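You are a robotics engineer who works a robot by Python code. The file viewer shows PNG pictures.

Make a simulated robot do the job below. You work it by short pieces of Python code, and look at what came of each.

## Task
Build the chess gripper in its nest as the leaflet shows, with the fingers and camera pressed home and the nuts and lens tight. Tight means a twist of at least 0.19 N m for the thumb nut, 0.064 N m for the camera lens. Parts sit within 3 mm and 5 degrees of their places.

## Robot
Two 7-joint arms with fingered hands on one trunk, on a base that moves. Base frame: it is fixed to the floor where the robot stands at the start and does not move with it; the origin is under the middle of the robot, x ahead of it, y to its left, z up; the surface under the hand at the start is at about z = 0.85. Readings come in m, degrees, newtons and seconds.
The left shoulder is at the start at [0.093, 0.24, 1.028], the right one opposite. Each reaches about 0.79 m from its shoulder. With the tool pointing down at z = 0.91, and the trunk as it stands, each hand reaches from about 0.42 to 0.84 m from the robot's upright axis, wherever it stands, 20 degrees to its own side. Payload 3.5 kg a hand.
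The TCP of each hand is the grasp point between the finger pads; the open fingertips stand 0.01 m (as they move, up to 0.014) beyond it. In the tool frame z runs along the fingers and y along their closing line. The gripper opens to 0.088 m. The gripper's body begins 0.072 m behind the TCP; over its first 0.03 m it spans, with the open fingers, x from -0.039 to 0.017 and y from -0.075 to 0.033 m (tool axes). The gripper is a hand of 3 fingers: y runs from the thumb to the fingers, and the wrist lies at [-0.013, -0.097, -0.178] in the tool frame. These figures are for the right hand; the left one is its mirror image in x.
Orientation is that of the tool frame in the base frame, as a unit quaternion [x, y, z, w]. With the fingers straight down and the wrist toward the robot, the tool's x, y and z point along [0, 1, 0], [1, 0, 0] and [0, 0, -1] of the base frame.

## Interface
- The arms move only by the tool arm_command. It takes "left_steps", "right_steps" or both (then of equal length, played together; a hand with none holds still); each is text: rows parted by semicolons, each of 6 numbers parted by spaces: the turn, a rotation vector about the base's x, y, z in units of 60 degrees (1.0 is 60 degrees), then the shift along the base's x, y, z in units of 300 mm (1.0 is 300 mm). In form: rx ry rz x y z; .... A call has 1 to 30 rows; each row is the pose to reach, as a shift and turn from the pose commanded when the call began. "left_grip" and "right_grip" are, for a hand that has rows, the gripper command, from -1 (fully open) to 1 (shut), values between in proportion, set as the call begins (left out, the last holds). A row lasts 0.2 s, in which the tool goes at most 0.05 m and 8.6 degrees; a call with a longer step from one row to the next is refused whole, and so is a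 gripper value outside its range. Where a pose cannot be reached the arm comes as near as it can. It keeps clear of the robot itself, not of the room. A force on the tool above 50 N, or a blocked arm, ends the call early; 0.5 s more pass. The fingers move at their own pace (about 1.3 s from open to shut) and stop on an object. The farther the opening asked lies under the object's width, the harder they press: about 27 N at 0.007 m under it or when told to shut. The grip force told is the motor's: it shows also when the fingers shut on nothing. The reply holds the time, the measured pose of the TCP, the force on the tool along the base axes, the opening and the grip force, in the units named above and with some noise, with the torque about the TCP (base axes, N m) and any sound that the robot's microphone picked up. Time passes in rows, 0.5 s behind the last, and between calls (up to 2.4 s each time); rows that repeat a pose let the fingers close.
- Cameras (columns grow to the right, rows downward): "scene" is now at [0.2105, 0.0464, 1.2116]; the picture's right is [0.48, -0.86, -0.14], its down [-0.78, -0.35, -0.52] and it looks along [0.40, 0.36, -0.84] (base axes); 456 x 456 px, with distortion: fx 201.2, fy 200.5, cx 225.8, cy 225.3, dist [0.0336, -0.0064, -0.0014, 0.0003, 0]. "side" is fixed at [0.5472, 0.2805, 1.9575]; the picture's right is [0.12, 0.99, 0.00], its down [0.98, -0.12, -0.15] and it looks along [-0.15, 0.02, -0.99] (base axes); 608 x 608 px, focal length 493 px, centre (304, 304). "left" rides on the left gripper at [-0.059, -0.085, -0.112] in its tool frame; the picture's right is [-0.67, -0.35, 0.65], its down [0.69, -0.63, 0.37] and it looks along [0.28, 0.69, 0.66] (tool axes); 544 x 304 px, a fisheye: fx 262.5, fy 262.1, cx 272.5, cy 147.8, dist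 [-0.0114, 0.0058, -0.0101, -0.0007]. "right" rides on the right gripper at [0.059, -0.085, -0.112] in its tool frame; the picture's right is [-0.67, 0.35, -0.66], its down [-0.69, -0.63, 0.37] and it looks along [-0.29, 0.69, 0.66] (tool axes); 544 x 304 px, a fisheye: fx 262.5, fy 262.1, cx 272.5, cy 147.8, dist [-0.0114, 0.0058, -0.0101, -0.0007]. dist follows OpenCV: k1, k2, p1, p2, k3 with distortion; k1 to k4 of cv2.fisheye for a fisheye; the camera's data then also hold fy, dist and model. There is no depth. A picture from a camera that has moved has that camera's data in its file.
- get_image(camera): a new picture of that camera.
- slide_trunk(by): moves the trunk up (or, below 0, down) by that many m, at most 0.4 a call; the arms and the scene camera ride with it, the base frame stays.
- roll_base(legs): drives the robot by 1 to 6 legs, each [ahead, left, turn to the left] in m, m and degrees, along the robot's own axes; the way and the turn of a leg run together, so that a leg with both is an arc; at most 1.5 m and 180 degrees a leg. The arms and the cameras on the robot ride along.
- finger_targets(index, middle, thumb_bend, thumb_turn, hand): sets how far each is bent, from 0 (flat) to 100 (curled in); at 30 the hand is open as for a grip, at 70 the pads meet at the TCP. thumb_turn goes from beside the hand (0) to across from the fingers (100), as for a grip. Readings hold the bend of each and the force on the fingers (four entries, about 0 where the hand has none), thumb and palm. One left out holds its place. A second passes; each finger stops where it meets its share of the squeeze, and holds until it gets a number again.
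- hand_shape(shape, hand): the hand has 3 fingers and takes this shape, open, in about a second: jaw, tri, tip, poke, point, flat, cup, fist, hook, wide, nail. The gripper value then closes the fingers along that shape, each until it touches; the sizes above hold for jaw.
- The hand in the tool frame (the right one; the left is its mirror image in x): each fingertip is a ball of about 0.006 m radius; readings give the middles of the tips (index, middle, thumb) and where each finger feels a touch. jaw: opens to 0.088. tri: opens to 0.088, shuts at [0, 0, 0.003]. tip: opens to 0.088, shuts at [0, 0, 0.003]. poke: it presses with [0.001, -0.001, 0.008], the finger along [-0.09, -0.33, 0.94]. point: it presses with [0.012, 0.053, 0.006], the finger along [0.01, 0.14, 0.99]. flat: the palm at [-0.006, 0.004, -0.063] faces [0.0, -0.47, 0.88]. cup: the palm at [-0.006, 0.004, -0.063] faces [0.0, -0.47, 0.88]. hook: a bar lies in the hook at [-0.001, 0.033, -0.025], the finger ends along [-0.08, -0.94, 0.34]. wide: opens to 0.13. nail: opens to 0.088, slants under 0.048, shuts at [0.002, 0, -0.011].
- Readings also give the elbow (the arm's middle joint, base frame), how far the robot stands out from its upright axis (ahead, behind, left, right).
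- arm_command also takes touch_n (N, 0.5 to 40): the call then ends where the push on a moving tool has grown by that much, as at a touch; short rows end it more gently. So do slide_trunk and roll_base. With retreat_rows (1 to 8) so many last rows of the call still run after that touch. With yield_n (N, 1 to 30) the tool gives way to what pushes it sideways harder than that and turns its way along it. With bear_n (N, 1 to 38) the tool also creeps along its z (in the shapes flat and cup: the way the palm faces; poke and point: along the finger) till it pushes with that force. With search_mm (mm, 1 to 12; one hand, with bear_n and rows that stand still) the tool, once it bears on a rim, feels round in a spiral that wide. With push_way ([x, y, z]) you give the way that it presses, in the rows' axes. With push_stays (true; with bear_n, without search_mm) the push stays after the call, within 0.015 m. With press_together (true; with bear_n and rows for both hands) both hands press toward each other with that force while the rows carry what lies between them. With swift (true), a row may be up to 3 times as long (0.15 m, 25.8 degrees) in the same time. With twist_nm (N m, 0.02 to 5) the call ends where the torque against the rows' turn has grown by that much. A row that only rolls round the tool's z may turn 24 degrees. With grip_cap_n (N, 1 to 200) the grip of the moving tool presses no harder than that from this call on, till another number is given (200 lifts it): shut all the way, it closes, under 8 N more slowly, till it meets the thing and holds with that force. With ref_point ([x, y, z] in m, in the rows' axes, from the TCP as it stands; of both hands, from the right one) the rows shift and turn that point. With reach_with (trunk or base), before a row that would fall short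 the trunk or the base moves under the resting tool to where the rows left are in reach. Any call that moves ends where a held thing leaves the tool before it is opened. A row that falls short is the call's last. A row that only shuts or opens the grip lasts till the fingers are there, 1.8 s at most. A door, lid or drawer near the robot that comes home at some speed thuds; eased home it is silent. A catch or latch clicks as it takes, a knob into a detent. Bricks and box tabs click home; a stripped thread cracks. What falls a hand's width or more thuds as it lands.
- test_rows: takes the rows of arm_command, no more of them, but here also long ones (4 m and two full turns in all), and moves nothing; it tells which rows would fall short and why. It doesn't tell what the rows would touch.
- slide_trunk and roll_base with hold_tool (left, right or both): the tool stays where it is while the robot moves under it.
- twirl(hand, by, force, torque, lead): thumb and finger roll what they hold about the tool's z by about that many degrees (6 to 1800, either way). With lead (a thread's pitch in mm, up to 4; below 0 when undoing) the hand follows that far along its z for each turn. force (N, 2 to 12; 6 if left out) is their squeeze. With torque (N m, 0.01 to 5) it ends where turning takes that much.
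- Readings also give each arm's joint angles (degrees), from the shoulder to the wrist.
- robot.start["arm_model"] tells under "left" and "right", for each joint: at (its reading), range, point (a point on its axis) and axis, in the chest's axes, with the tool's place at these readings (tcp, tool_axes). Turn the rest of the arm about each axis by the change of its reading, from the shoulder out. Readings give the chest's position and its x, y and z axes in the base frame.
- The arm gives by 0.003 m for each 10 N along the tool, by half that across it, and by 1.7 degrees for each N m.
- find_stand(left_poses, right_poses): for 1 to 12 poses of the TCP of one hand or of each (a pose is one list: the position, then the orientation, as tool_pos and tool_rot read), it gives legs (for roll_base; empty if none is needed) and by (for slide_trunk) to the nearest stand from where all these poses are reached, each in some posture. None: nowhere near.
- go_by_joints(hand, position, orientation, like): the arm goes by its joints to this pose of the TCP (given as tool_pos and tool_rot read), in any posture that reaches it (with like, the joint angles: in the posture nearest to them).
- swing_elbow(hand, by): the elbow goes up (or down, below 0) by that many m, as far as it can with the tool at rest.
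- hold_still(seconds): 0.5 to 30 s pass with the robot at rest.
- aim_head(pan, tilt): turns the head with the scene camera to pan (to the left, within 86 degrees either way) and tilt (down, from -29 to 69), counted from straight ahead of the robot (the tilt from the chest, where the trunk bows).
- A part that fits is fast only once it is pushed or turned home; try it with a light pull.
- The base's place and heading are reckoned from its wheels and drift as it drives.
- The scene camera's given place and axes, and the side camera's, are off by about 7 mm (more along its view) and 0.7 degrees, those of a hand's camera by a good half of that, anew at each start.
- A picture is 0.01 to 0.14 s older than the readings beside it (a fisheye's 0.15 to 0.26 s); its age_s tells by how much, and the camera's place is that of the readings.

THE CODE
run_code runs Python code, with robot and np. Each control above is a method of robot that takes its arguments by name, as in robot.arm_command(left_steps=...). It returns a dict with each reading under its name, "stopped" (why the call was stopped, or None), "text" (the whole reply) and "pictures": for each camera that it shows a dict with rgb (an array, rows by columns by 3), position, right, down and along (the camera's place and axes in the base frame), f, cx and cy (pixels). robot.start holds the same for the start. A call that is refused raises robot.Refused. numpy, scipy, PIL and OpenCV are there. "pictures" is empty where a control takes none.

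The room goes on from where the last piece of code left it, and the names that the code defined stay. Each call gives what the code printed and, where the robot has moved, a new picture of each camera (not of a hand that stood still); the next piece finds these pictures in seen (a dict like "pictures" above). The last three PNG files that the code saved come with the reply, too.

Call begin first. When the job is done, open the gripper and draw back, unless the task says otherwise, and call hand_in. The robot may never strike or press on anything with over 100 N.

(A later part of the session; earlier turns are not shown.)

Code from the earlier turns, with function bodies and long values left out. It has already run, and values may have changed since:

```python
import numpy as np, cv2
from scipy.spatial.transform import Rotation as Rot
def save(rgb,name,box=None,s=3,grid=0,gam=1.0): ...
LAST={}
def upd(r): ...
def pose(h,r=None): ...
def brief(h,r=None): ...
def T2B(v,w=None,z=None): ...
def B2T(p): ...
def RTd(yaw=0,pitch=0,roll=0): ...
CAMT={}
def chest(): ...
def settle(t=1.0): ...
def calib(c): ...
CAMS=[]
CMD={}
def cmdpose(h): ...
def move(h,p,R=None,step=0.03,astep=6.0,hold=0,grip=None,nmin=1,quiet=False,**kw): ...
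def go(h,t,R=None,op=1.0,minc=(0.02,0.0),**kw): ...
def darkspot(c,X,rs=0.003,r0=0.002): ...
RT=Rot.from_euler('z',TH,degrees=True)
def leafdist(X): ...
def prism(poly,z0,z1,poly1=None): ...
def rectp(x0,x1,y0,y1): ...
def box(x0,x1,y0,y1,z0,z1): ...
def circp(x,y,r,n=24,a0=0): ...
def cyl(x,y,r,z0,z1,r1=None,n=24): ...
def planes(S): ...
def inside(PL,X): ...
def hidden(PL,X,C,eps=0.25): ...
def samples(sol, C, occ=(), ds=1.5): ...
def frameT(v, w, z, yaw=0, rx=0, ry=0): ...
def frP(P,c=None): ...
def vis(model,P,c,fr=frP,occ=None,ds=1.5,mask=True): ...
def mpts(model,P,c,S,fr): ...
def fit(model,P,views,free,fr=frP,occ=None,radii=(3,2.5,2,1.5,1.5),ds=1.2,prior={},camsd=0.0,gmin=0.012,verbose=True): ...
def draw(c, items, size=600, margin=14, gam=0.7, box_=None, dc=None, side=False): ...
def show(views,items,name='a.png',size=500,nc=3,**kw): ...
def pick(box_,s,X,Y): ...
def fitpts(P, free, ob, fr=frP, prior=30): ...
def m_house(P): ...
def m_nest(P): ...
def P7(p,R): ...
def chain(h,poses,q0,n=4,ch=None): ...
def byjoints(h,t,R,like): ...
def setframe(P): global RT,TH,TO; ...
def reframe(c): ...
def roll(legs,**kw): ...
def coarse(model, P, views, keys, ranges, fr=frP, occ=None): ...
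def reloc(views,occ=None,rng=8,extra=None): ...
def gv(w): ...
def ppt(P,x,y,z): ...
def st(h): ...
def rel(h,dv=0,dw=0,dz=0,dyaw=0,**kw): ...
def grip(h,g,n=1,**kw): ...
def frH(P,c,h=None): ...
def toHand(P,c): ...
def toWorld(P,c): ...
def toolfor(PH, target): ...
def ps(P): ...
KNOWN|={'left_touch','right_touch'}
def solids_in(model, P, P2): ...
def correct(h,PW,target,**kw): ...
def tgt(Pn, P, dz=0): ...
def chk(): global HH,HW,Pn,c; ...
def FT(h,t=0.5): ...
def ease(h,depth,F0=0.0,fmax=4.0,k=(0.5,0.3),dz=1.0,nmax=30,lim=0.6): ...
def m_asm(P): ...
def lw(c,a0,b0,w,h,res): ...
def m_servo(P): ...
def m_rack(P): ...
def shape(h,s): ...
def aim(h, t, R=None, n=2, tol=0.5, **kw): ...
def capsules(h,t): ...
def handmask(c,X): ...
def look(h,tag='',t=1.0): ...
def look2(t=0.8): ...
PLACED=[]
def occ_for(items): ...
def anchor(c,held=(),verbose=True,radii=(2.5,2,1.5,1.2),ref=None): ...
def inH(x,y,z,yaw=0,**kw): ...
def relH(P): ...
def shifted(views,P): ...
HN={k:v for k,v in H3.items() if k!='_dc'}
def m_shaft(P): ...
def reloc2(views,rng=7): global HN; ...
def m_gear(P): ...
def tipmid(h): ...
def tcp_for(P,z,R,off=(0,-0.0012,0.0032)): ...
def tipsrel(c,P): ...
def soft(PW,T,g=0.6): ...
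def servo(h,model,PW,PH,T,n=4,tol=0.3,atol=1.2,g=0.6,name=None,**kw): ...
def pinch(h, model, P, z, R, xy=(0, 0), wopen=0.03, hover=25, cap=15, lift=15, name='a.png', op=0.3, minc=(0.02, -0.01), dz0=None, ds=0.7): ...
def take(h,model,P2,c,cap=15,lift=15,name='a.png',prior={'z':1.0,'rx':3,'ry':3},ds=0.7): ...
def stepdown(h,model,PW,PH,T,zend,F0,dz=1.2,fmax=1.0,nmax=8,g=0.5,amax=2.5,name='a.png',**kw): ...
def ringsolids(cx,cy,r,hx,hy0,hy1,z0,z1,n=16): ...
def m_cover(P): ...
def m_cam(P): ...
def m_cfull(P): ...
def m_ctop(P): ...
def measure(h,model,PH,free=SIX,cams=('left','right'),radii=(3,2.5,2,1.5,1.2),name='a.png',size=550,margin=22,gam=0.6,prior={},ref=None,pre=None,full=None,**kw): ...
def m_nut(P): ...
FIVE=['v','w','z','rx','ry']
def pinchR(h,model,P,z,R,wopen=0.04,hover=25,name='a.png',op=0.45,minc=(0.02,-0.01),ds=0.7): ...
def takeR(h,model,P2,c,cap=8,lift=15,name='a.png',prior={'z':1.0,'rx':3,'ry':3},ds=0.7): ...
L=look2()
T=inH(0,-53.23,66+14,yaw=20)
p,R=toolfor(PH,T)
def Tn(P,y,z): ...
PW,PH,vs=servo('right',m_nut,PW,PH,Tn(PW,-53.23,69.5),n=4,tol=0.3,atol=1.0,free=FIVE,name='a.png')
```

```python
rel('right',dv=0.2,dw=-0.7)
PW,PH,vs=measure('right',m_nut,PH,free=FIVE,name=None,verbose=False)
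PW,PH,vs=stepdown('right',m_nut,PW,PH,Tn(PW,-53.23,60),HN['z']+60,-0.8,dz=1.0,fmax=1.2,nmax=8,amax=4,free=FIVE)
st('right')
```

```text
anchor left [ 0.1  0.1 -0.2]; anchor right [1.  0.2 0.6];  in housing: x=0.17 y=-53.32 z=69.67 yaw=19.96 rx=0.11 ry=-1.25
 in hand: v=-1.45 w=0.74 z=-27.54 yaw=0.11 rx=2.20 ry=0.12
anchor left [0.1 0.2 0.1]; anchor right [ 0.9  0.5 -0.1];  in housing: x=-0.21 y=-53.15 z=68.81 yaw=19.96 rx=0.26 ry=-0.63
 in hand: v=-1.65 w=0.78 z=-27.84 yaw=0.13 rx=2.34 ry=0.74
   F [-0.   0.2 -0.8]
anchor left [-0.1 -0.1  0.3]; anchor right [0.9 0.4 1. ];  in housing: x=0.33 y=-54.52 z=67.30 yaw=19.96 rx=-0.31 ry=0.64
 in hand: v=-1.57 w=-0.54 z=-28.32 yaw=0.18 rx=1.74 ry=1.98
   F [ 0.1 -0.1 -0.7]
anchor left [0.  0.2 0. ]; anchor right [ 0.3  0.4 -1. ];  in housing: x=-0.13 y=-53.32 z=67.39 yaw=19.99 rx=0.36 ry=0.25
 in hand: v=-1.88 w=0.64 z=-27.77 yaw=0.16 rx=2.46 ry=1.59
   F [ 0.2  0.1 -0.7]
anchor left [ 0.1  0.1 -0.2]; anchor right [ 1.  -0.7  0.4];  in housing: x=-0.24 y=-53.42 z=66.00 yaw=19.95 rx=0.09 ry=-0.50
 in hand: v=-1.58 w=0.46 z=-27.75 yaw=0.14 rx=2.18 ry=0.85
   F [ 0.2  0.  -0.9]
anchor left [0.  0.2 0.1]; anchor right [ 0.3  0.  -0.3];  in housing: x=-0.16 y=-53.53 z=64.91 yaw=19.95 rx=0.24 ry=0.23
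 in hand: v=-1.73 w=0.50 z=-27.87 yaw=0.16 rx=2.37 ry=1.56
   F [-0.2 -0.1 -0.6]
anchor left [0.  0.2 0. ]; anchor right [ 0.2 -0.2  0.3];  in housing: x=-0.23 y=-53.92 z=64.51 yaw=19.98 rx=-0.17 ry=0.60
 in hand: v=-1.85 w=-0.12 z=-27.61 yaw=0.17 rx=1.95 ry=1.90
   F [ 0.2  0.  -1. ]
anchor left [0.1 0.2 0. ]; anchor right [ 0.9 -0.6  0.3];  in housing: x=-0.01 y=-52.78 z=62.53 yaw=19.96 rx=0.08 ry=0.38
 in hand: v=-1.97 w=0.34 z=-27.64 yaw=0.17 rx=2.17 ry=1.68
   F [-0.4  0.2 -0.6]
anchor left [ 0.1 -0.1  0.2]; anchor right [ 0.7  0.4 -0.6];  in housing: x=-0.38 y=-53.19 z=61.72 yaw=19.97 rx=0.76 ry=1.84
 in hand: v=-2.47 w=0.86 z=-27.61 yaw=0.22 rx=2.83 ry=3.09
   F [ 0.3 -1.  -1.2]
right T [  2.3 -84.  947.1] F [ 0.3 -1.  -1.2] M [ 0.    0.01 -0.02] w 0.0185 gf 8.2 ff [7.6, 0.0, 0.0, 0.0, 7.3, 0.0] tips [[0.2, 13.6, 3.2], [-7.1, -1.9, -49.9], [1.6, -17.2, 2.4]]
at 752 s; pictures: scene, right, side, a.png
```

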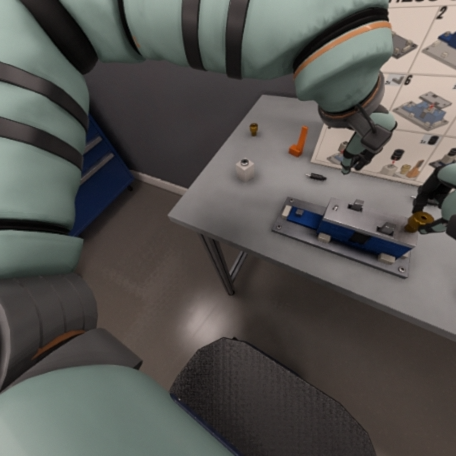

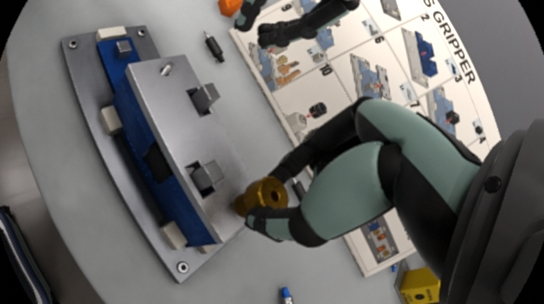

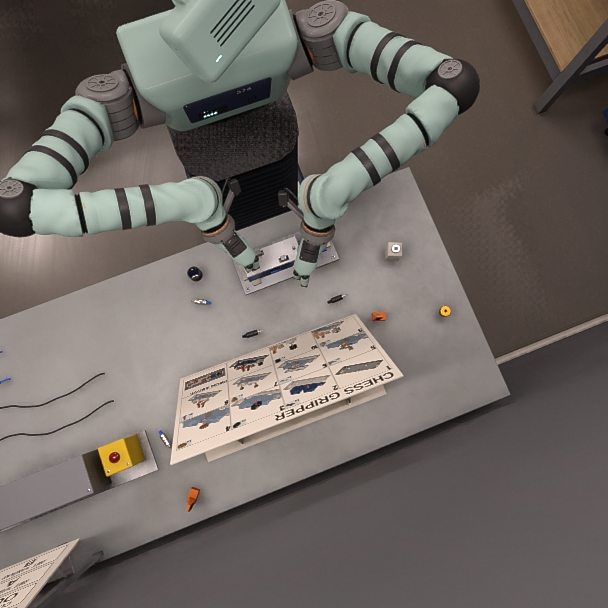

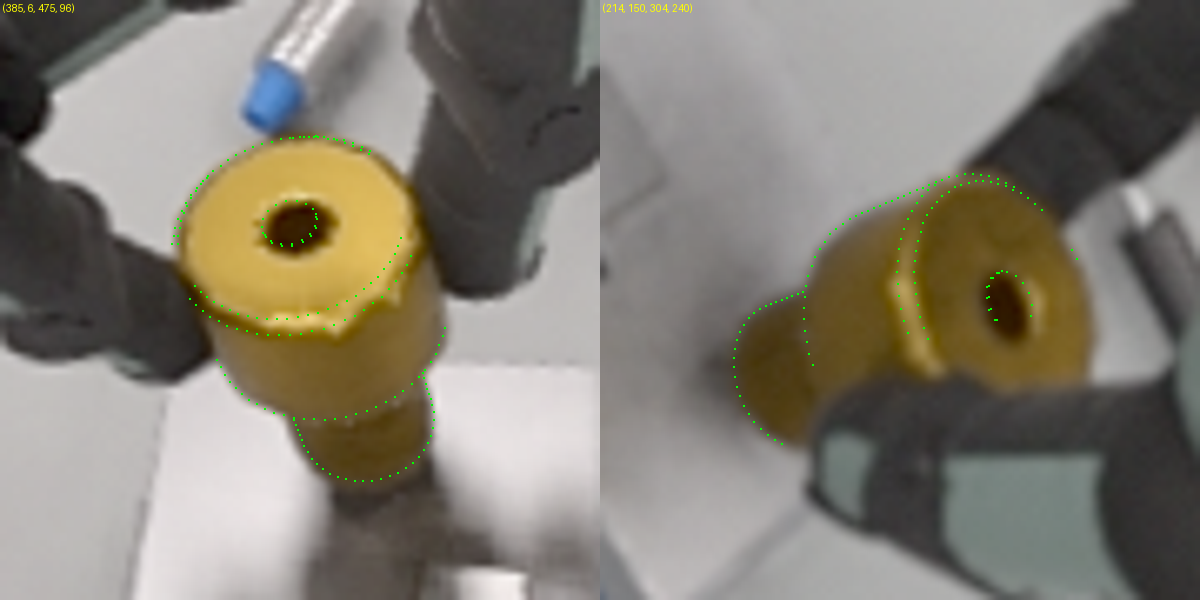

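```python
F=ease('right',5,F0=-0.8,fmax=2.0,dz=0.7,nmax=8)
PW,PH,vs=measure('right',m_nut,PH,free=FIVE,verbose=False)
st('right')
```

```text
0 [  2.2 -84.2 946.8] F [-0.4  0.5  0.1] M [ 0.02 -0.   -0.01]
1 [  2.1 -84.  946.7] F [0.4 0.1 1.2] M [-0.03  0.01 -0.05]
anchor left [-0.2  0.2 -1.5]; anchor right [ 0.7  0.4 -0.7];  in housing: x=-0.68 y=-53.00 z=62.20 yaw=19.95 rx=1.23 ry=1.06
 in hand: v=-2.41 w=1.00 z=-26.78 yaw=0.19 rx=3.31 ry=2.31
right T [  2.1 -84.  946.7] F [ 0.6 -0.1  1.3] M [ 0.03 -0.02 -0.02] w 0.0185 gf 8.3 ff [8.2, 0.0, 0.1, 0.0, 7.6, 0.0] tips [[0.2, 13.6, 3.2], [-7.1, -1.9, -49.9], [-0.3, -16.4, 1.8]]
at 755 s; pictures: scene, side, a.png
```

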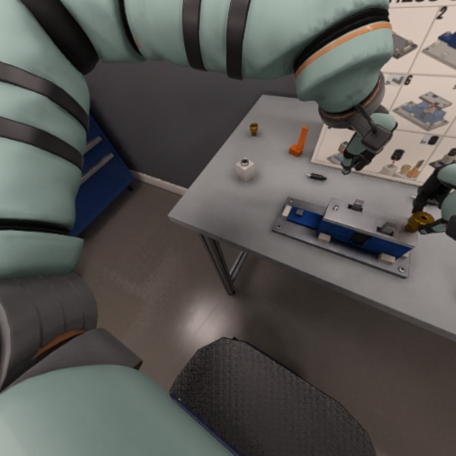

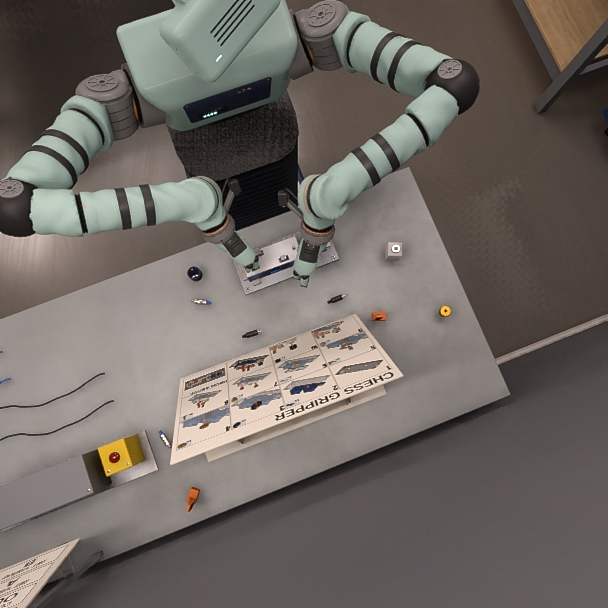

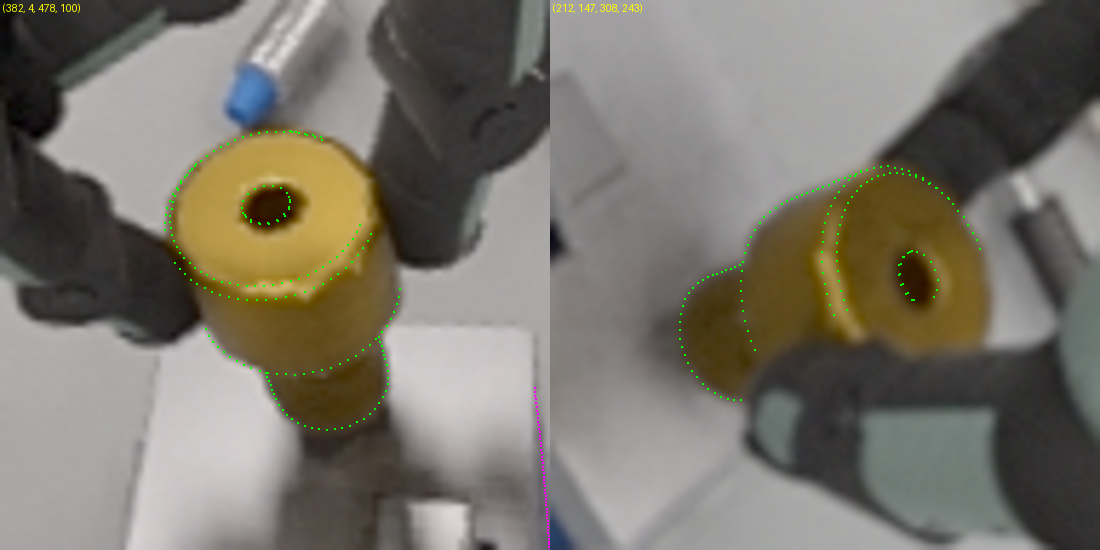

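```python
def tw(h,**kw):
    r=upd(robot.twirl(hand=h,**kw)); CMD.pop(h,None)
    for ln in r['text'].split('\n'):
        k=ln.split(':')[0]
        if k not in KNOWN and not k.endswith('joints allow a turn about the tool\'s z of'): print('   |',ln)
    print('stopped',r['stopped']); settle(0.6); st(h); return r
def seeW(model,P,free=('v','w','z'),name='a.png',cams=('left','right'),size=550,margin=22,gam=0.6,pre=None,**kw):
    L=[look(k,t=0.8 if i==0 else 0) for i,k in enumerate(cams)]
    vs=[anchor(c,[(model,P)]) for c in L]; oc=occ_for([(m_house,HN)]+[x for x in PLACED if x[1] is not P])
    if pre is not None: P=coarse(model,P,vs,['z'],[pre],occ=oc)
    Q=fit(model,P,vs,list(free),occ=oc,radii=(2.5,2,1.5,1.2),ds=0.8,**kw); Q.pop('_dc'); print(' in housing:',relH(Q))
    if name: show(vs,[(model,Q,frP,oc)],name,size=size,margin=margin,gam=gam)
    return Q,vs
NW=dict(PW)
r=tw('right',by=180,force=6,torque=0.1,lead=1.0)
NW,vs=seeW(m_nut,NW,FIVE,pre=np.arange(-2.5,1,0.5))
```

```text
| fingers rolled: 180.0
   | strokes: 6
stopped None
right T [  1.3 -83.8 946.2] F [-0.1 -0.1 -0.3] M [ 0.03 -0.01  0.  ] w 0.0257 gf 0.1 ff [0.0, 0.0, 0.1, 0.0, 0.1, 0.1] tips [[-0.5, 19.8, 4.5], [-7.1, -3.3, -39.2], [0.6, -20.8, 3.3]]
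anchor left [-0.3  0.1 -0.9]; anchor right [ 0.7 -0.3  0. ]; fit n 450 med px 0.30 inl 0.74 v=-0.93(0.13) w=-85.07(0.12) z=919.34(0.12) rx=0.94(0.26) ry=1.47(0.28)
 in housing: x=-0.85 y=-53.21 z=61.07 yaw=19.95 rx=0.94 ry=1.47
at 769 s; pictures: scene, right, side, a.png
```

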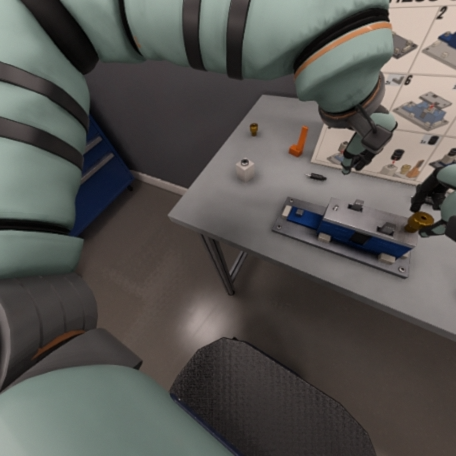

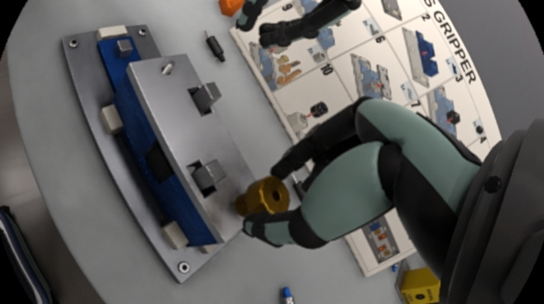

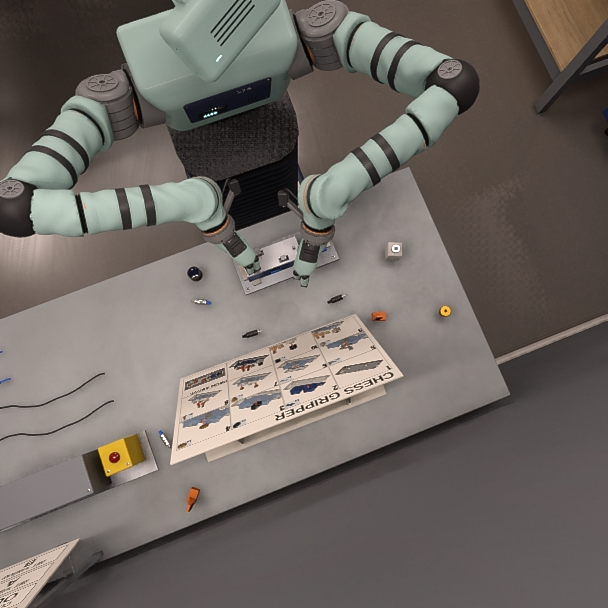

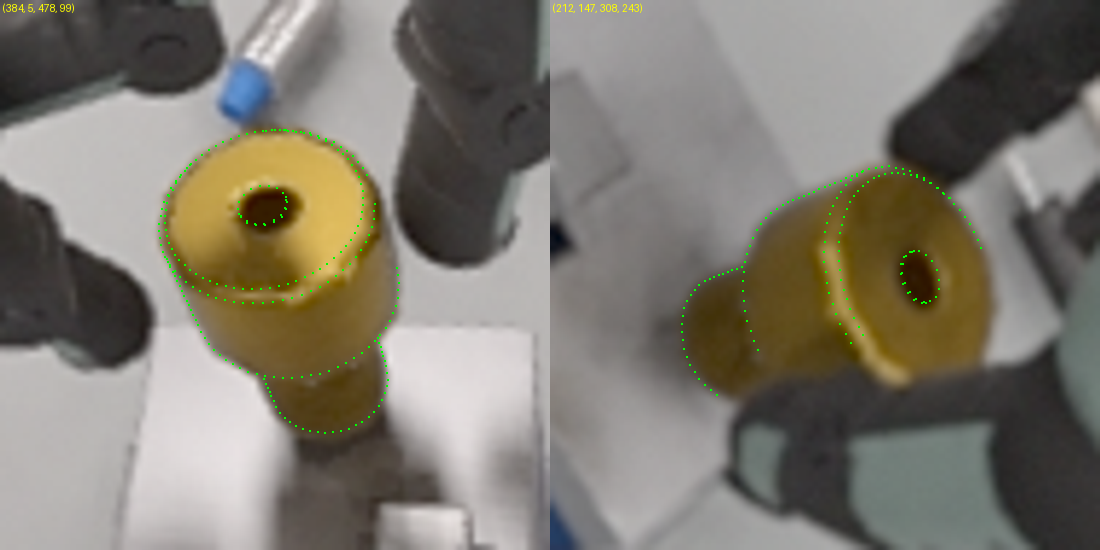

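```python
r=tw('right',by=720,force=6,torque=0.1,lead=1.0)
NW,vs=seeW(m_nut,NW,FIVE,pre=np.arange(-4.5,1,0.5))
```

```text
| fingers rolled: 721.0
   | strokes: 20
stopped None
right T [  0.6 -84.2 943.7] F [ 0.1  0.1 -0.4] M [-0.01 -0.03 -0.01] w 0.0292 gf 0.0 ff [0.0, 0.1, 0.0, 0.0, 0.1, 0.1] tips [[0.7, 19.7, 3.3], [-7.6, -2.7, -38.7], [0.1, -21.0, 1.6]]
anchor left [-0.2  0.  -0.9]; anchor right [-0.3  0.1 -0.1]; fit n 448 med px 0.32 inl 0.73 v=-0.83(0.15) w=-84.77(0.13) z=917.18(0.11) rx=1.47(0.29) ry=0.82(0.32)
 in housing: x=-0.76 y=-52.91 z=58.91 yaw=19.95 rx=1.47 ry=0.82
at 812 s; pictures: scene, right, side, a.png
```

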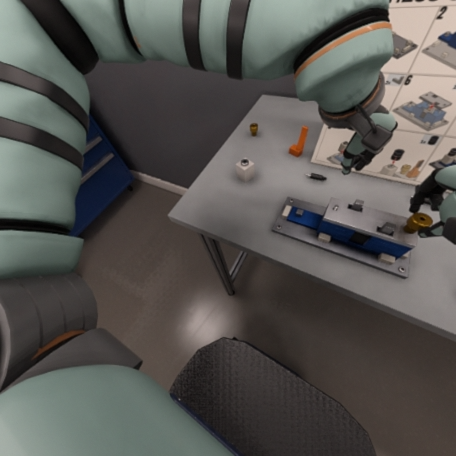

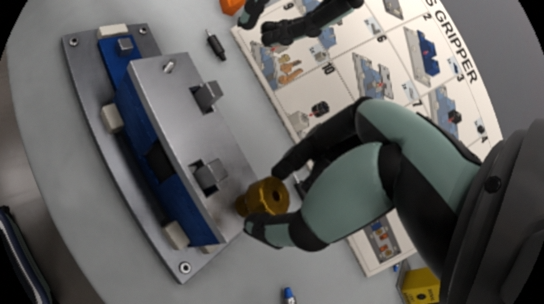

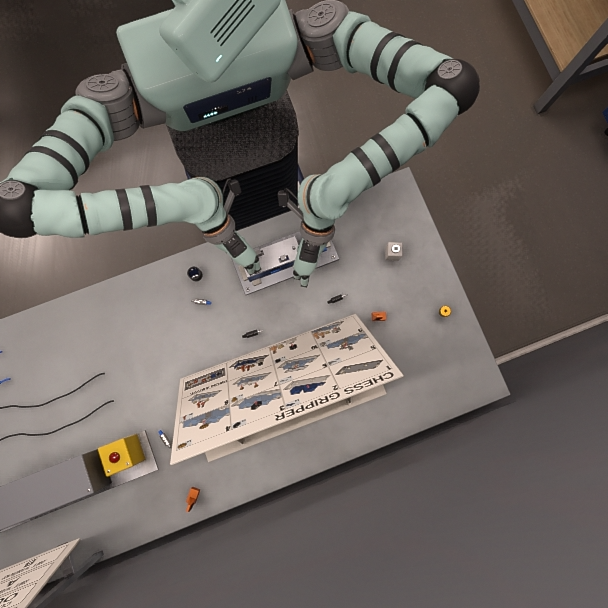

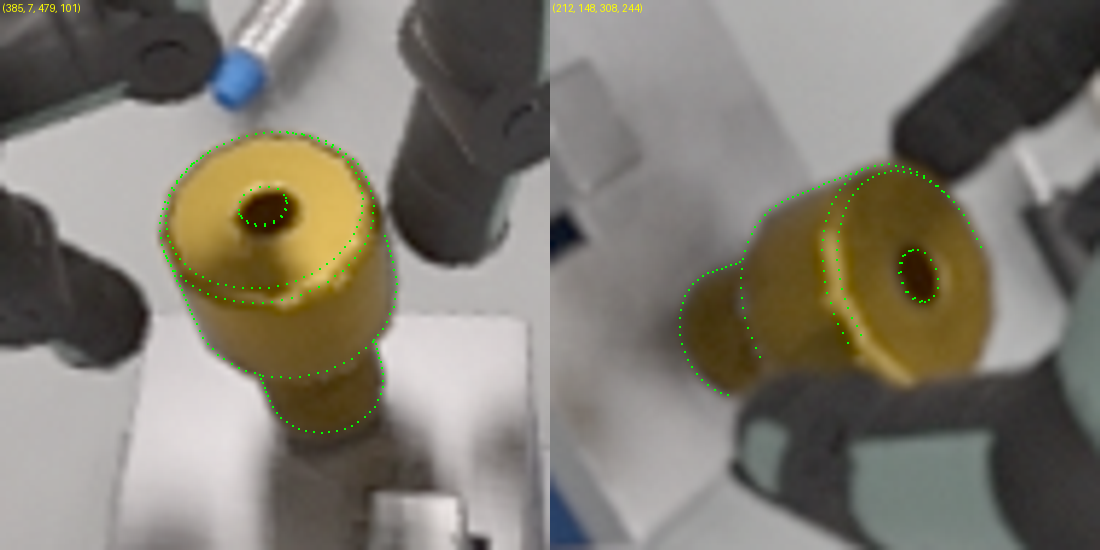

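```python
r=tw('right',by=1000,force=6,torque=0.1,lead=1.0)
NW,vs=seeW(m_nut,NW,FIVE,pre=np.arange(-3.5,1,0.5))
```

```text
| fingers rolled: 549.0
   | strokes: 18
stopped the twist at the wrist rose to the torque asked for
right T [  2.  -85.  942.4] F [-0.1 -0.1 -0.5] M [-0.06 -0.08  0.08] w 0.027 gf 0.0 ff [0.1, 0.0, 0.0, 0.1, 0.1, 0.1] tips [[-0.1, 19.2, 3.7], [-6.8, -2.1, -40.4], [0.2, -20.5, 2.5]]
anchor left [ 0.5 -0.1  0.1]; anchor right [ 0.9 -0.5 -0.3]; fit n 172 med px 0.21 inl 0.85 v=-0.18(0.46) w=-84.69(0.66) z=916.60(0.82) rx=1.78(0.40) ry=-0.51(0.40)
 in housing: x=-0.11 y=-52.83 z=58.33 yaw=19.95 rx=1.78 ry=-0.51
at 881 s; pictures: scene, right, side, a.png
```

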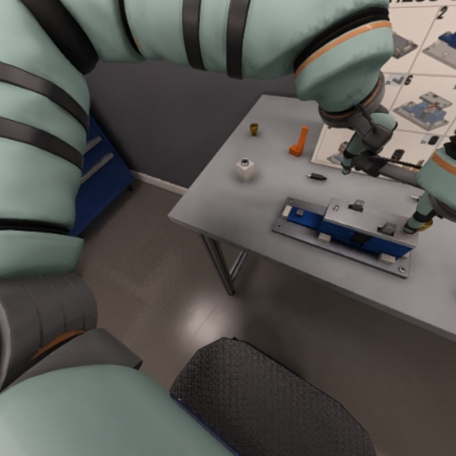

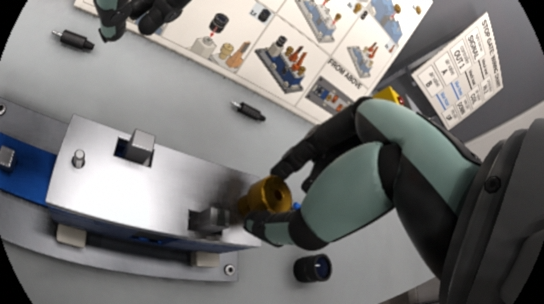

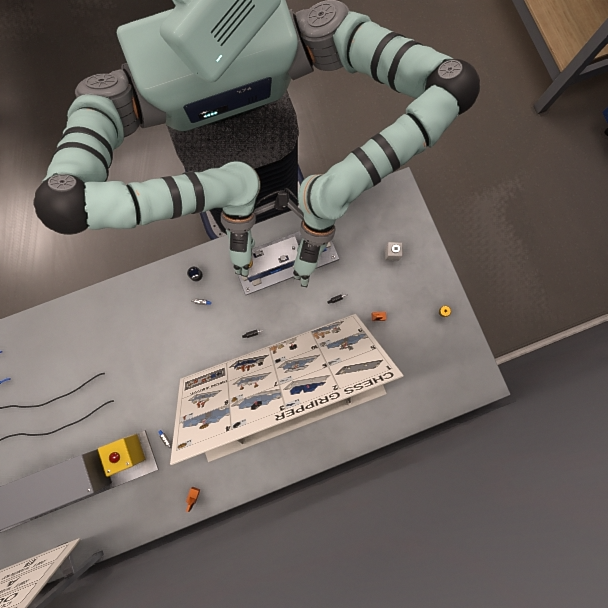

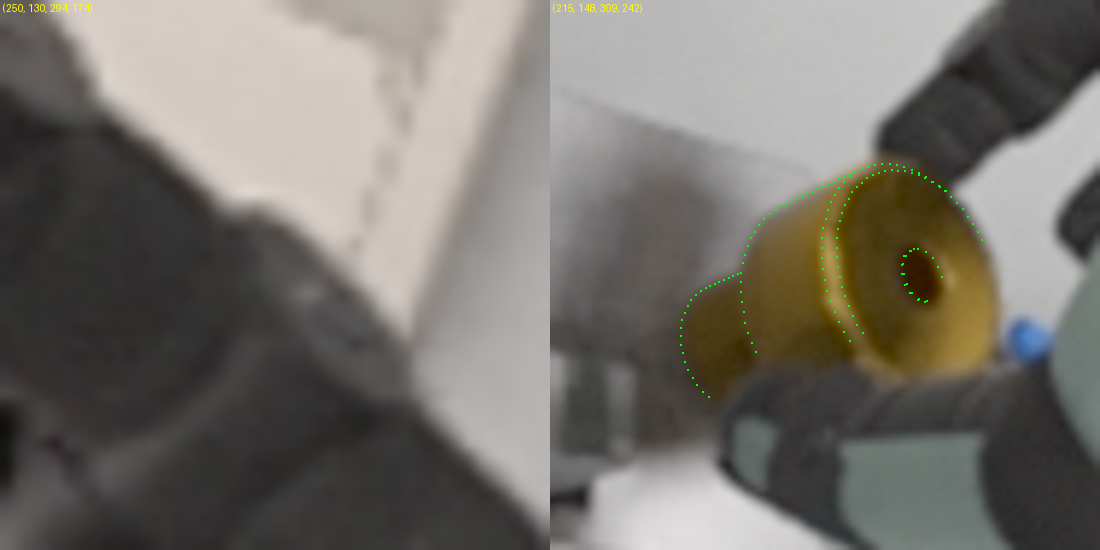

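```python
st('left'); brief('right'); brief('left')
for h in('left','right'):
    p,R=pose(h); print(h,'cam at',B2T(p+R.apply(CAMT[h][0]))*1000)
save(CAMS[-2]['rgb'],'b.png',s=1.5,gam=0.6)
rel('left',dw=40,dv=5,step=0.008)
settle(1.0); st('left'); st('right')
```

```text
left T [ 62.   21.8 959.7] F [0.3 0.4 0.8] M [-0.02  0.1  -0.05] w 0.0073 gf 0.1 ff [0.1, 0.0, 0.0, 0.1, 0.0, 0.0] tips [[-5.2, 10.6, 3.5], [9.1, 11.0, 3.5], [-0.1, -10.7, 3.1]]
right pos [0.2965 0.1884 0.9424] yaw -15.0 z [ 0.042 -0.003 -0.999] F [-0.3, -0.3, -0.5] M [0.0, -0.08, 0.03] w 0.027 gf 0.0 stop None
left pos [0.3282 0.3067 0.9597] yaw -20.8 z [-0.008  0.004 -1.   ] F [0.0, -0.1, -0.3] M [-0.04, 0.09, -0.05] w 0.0073 gf 0.1 stop None
left cam at [ -40.4021   22.8977 1072.8149]
right cam at [ -47.8269    9.5738 1051.3875]
left T [ 67.   61.4 960.6] F [-0.  -0.  -0.4] M [-0.02 -0.    0.  ] w 0.0073 gf 0.1 ff [0.0, 0.0, 0.0, 0.1, 0.1, 0.0] tips [[-5.2, 10.6, 3.5], [9.1, 11.0, 3.5], [-0.1, -10.7, 3.1]]
right T [  2.  -84.8 942.5] F [0.1 0.1 0. ] M [ 0.02 -0.    0.04] w 0.027 gf 0.1 ff [0.0, 0.0, 0.1, 0.0, 0.0, 0.0] tips [[-0.1, 19.2, 3.7], [-6.8, -2.1, -40.4], [0.2, -20.5, 2.5]]
at 884 s; pictures: scene, left, side, b.png
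```

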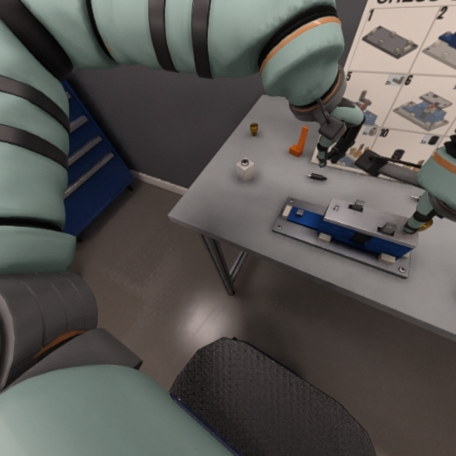

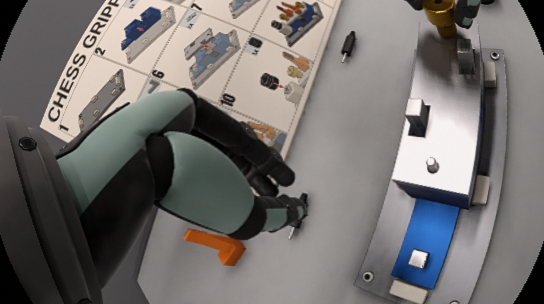

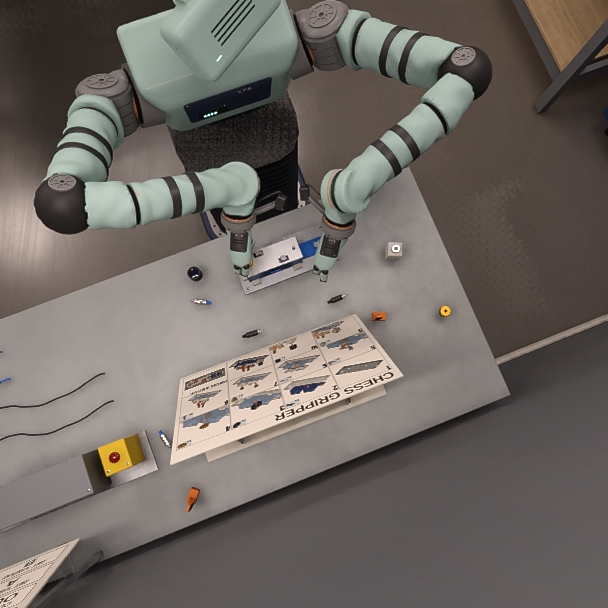

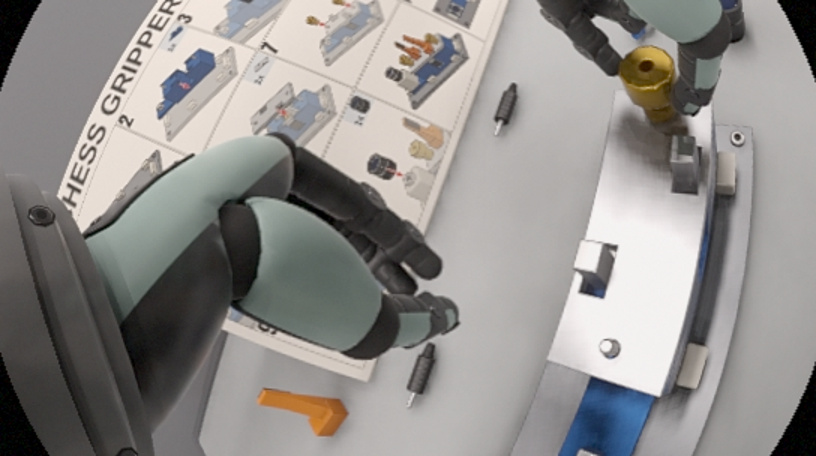

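```python
def yawT(h):
    R=(RT.inv()*cmdpose(h)[1]).as_matrix(); return np.degrees(np.arctan2(R[1,1],R[0,1]))
def centre(h,X,yaw,op=0.4,**kw):
    # put the pinch centre on X (T, m) with the tool straight down at this yaw
    R=RTd(yaw); return go(h,B2T(T2B(X)-R.apply([0,-0.001,0.003])),R,op=op,step=0.004,astep=4,minc=(0.02,-0.02),**kw)
grip('right',gv(0.036))
XS=lambda y,z: ppt(HN,0,y,z)
centre('right',XS(-53.23,57+24.5),25)
go('left',np.array([0.062,0.045,0.96]),RTd(-38),op=0.1,step=0.01)
NW,vs=seeW(m_nut,NW,FIVE,pre=np.arange(-2.5,1,0.5))
print(tipsrel(vs[1],NW)); st('right')
```

```text
right T [  2.  -84.8 942.5] F [ 0.3  0.2 -0.4] M [ 0.03 -0.02 -0.01] w 0.0358 gf 0.0 ff [0.1, 0.0, 0.1, 0.1, 0.0, 0.0] tips [[-0.1, 23.9, 4.2], [-6.8, -2.1, -40.4], [0.7, -24.7, 1.8]]
anchor left [ 0.1  0.  -0.3]; anchor right [ 0.5 -0.1  0.1]; fit n 491 med px 0.35 inl 0.73 v=-0.37(0.13) w=-84.88(0.12) z=915.96(0.10) rx=0.96(0.27) ry=0.76(0.28)
 in housing: x=-0.30 y=-53.02 z=57.69 yaw=19.95 rx=0.96 ry=0.76
[[ 24.2   3.2  21.9]
 [ -1.6  -5.2  66.4]
 [-24.3  -0.7  23.8]]
right T [  0.4 -84.3 942. ] F [0.1 0.3 0. ] M [ 0.02 -0.01  0.02] w 0.0358 gf 0.0 ff [0.0, 0.0, 0.0, 0.1, 0.0, 0.1] tips [[-0.1, 23.9, 4.2], [-6.8, -2.1, -40.4], [0.7, -24.7, 1.8]]
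at 890 s; pictures: scene, right, left, side, a.png
```

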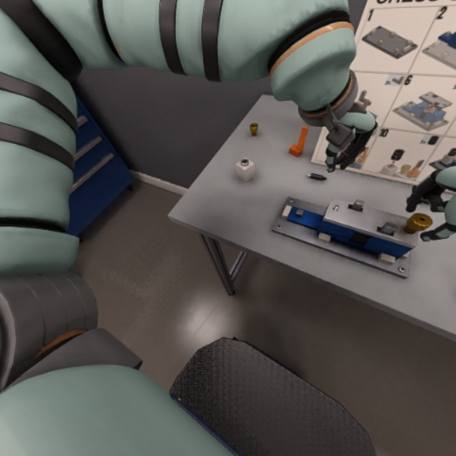

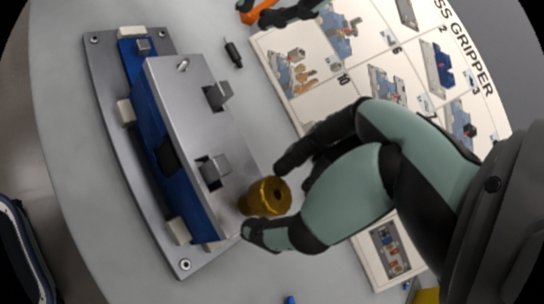

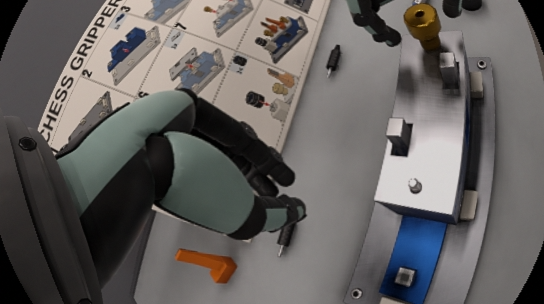

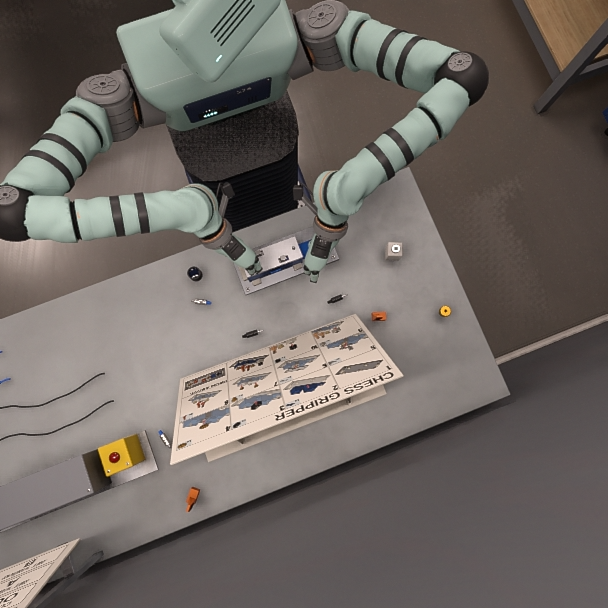

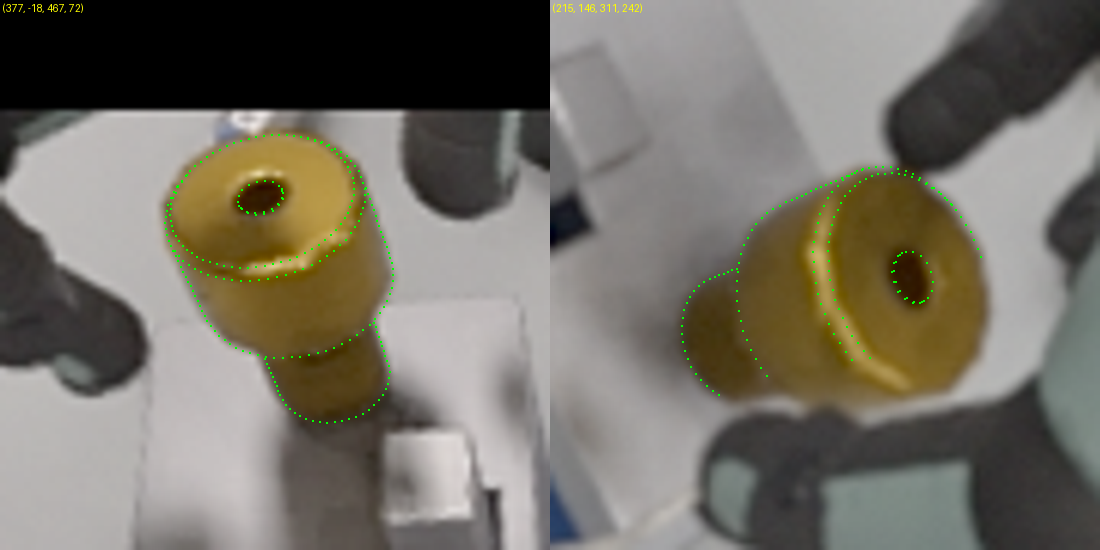

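```python
rel('left',dw=50,step=0.012)
def Mavg(h,n=4):
    M=[];F=[]
    for i in range(n):
        f,m=FT(h); M.append(m); F.append(f)
    return np.mean(F,0),np.mean(M,0)
def wturn(h,X,da,n,mmax,M0=0.0,nav=3,pitch=1.0,rec=None):
    # clockwise wrist turn about the vertical through X (T, m)
    out=[]
    for i in range(n):
        p,R=cmdpose(h); D=Rot.from_euler('z',-da,degrees=True); o=T2B(X); o[2]=p[2]
        move(h,o+D.apply(p-o)-[0,0,pitch*da/360e3],D*R,quiet=True,astep=3)
        F,M=Mavg(h,nav); d=B2T(pose(h)[0])-X; Mz=M[2]+d[0]*F[1]-d[1]*F[0]-M0
        t=np.array(LAST[h+'_fingertips'])*1000
        print('yaw %.1f Mz %.3f'%(yawT(h),Mz),'Mxy',M[:2].round(2),'F',F.round(1),'gf',LAST[h+'_finger_force'],'tips',t[0].round(1),t[2].round(1)); out.append(Mz)
        if abs(Mz)>=mmax: break
    return out
rel('right',dv=0.4,dw=-0.8,dz=0.5)
F0,M0=Mavg('right',8); print(F0,M0)
grip('right',1.0,grip_cap_n=15); print(Mavg('right',4))
X=ppt(HN,-0.1,-53.1,80)
o=wturn('right',X,4,10,0.12,M0[2])
```

```text
[ 0.1632  0.0835 -0.0463] [ 0.0027 -0.0046  0.015 ]
right T [  1.4 -84.9 941.8] F [1.9 0.4 0.1] M [-0.02 -0.06 -0.03] w 0.0189 gf 11.1 ff [10.9, 0.0, 0.0, 0.0, 9.2, 0.0] tips [[-0.9, 14.5, 1.9], [-6.4, -3.3, -44.4], [-0.3, -15.7, 1.9]]
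(array([ 1.6506,  0.5336, -0.095 ]), array([ 0.0097, -0.0025, -0.045 ]))
yaw 21.0 Mz -0.101 Mxy [ 0.01 -0.04] F [ 2.  -1.2  0.5] gf 15.2 tips [ 3.9 13.9  4.3] [  1.4 -16.2   2.2]
yaw 17.0 Mz 0.007 Mxy [ 0.01 -0.05] F [ 2.1 -3.5 -0.2] gf 15.1 tips [ 3.9 14.   3.4] [  1.8 -15.6   1.3]
yaw 13.0 Mz 0.062 Mxy [ 0.   -0.07] F [ 2.4 -3.   0.1] gf 15.1 tips [ 3.9 14.   3.4] [  2.3 -15.9   2.5]
yaw 9.0 Mz 0.081 Mxy [ 0.01 -0.04] F [ 1.8 -2.6  0.3] gf 14.7 tips [ 3.9 14.   3.4] [  2.3 -15.9   2.5]
yaw 5.0 Mz 0.165 Mxy [ 0.01 -0.04] F [ 1.3 -1.6  0. ] gf 15.2 tips [ 3.9 14.   3.4] [  2.3 -15.9   2.5]
at 911 s; pictures: scene, right, left, side
```

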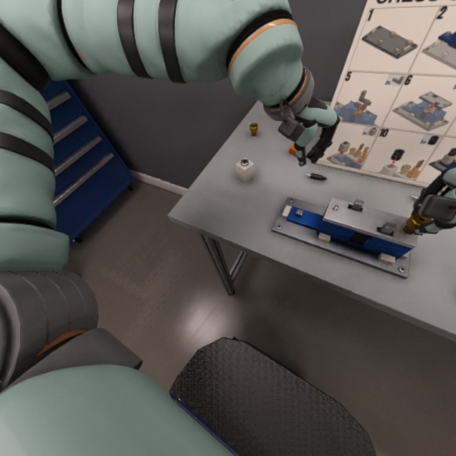

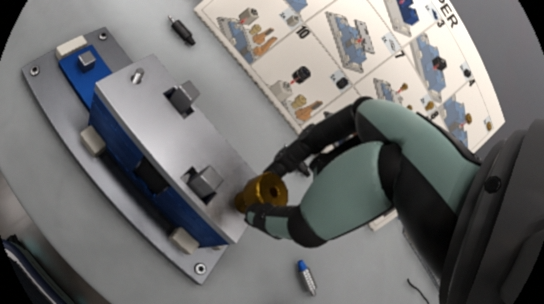

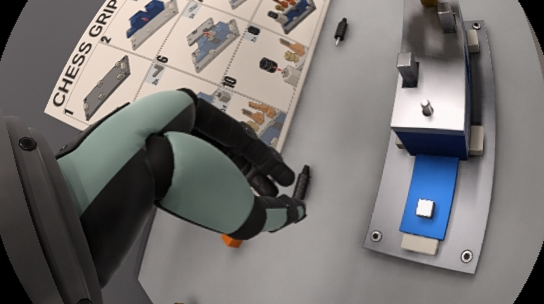

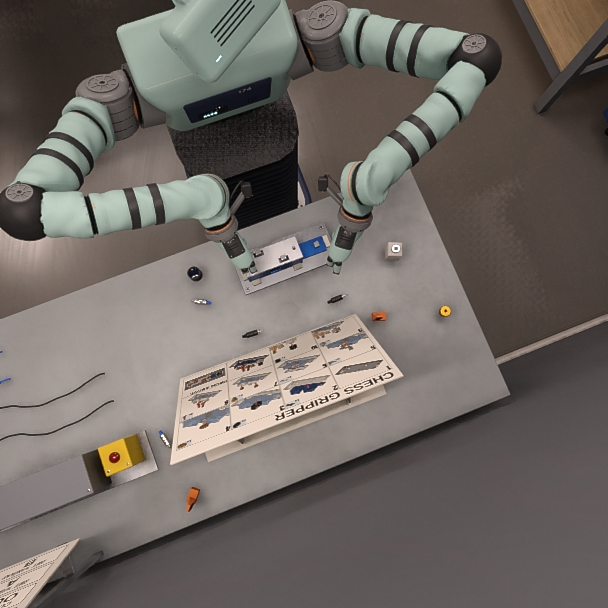

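```python
o=wturn('right',X,2,10,0.255,M0[2],nav=4)
```

```text
yaw 3.0 Mz 0.132 Mxy [ 0.03 -0.05] F [ 1.  -1.7  0.6] gf 15.0 tips [ 3.9 14.   3.4] [  2.3 -15.9   2.5]
yaw 1.0 Mz 0.165 Mxy [ 0.01 -0.03] F [ 0.9 -2.  -0. ] gf 15.4 tips [ 3.9 14.   3.4] [  0.8 -16.1   2.2]
yaw -1.0 Mz 0.151 Mxy [ 0.02 -0.04] F [ 0.7 -1.6 -0.2] gf 14.9 tips [ 4.7 14.   2.6] [  0.8 -16.1   2.2]
yaw -3.0 Mz 0.192 Mxy [ 0.01 -0.03] F [ 0.  -0.4  1.2] gf 15.0 tips [ 4.7 14.   2.6] [  0.5 -15.4   2. ]
yaw -5.0 Mz 0.199 Mxy [ 0.02 -0.03] F [ 0.4 -1.1 -0. ] gf 14.8 tips [ 4.7 14.   2.6] [  0.5 -15.4   2. ]
yaw -7.0 Mz 0.225 Mxy [ 0.01 -0.02] F [-0.7  0.  -0.1] gf 14.8 tips [ 4.9 12.3  2.9] [ -0.2 -15.4   2.2]
yaw -9.0 Mz 0.228 Mxy [ 0.01 -0.02] F [-0.5  0.1  1.2] gf 15.4 tips [ 4.9 12.3  2.9] [ -0.1 -16.3   2.7]
yaw -11.0 Mz 0.240 Mxy [ 0.02 -0.02] F [-0.6  0.3  1.1] gf 14.7 tips [ 4.9 12.3  2.9] [ -0.1 -16.3   2.7]
yaw -13.0 Mz 0.261 Mxy [ 0.03 -0.04] F [-0.4  0.4  1.4] gf 15.3 tips [ 4.9 12.3  2.9] [ -0.1 -16.3   2.7]
at 934 s; pictures: scene, right, side
```

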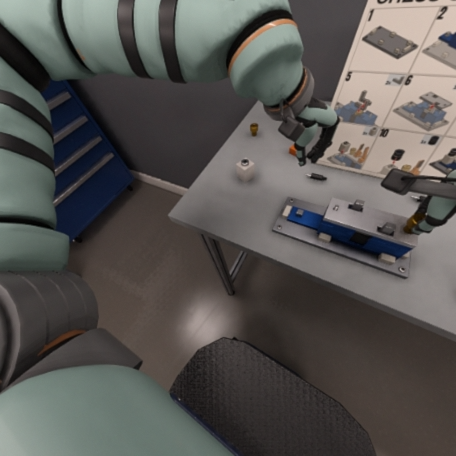

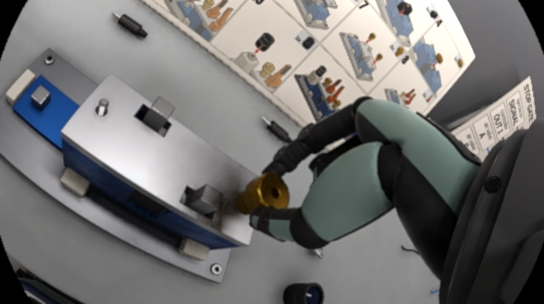

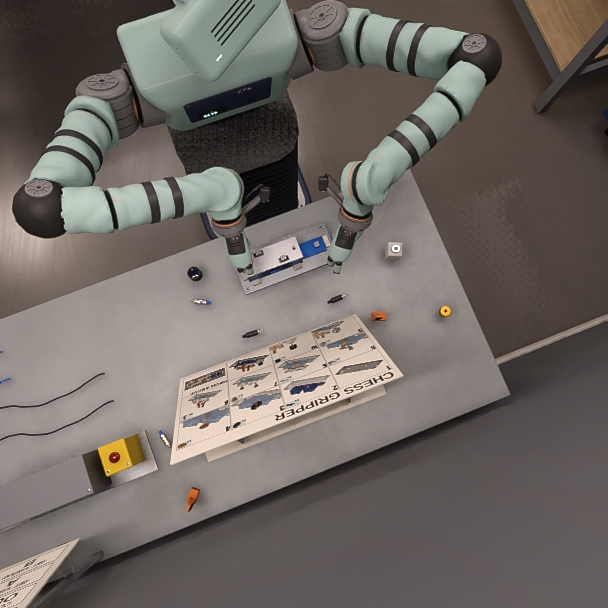

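```python
print(Mavg('right',6))
grip('right',gv(0.038),grip_cap_n=8)
rel('right',dz=25,step=0.006)
go('right',np.array([0.03,-0.11,0.965]),RTd(25),op=0.4,step=0.012)
go('left',np.array([0.062,0.045,0.96]),RTd(-38),op=0.1,step=0.012)
NW,vs=seeW(m_nut,NW,FIVE)
NUT1=dict(NW); PLACED.append((m_nut,NUT1))
```

```text
(array([-0.5746,  0.2085,  1.1717]), array([ 0.0193, -0.0187,  0.2417]))
right T [  0.4 -86.8 941.2] F [ 0.3  0.  -0.3] M [0.   0.02 0.  ] w 0.0364 gf 0.1 ff [0.0, 0.0, 0.1, 0.0, 0.1, 0.0] tips [[0.3, 25.0, 4.1], [-6.2, -2.0, -39.7], [0.2, -25.9, 2.7]]
anchor left [-0.6  0.6 -1. ]; anchor right [0.7 0.7 0.9]; fit n 577 med px 0.38 inl 0.68 v=-1.20(0.13) w=-84.92(0.16) z=916.57(0.09) rx=1.05(0.33) ry=1.55(0.34)
 in housing: x=-1.12 y=-53.06 z=58.30 yaw=19.95 rx=1.05 ry=1.55
at 945 s; pictures: scene, right, left, side, a.png
```

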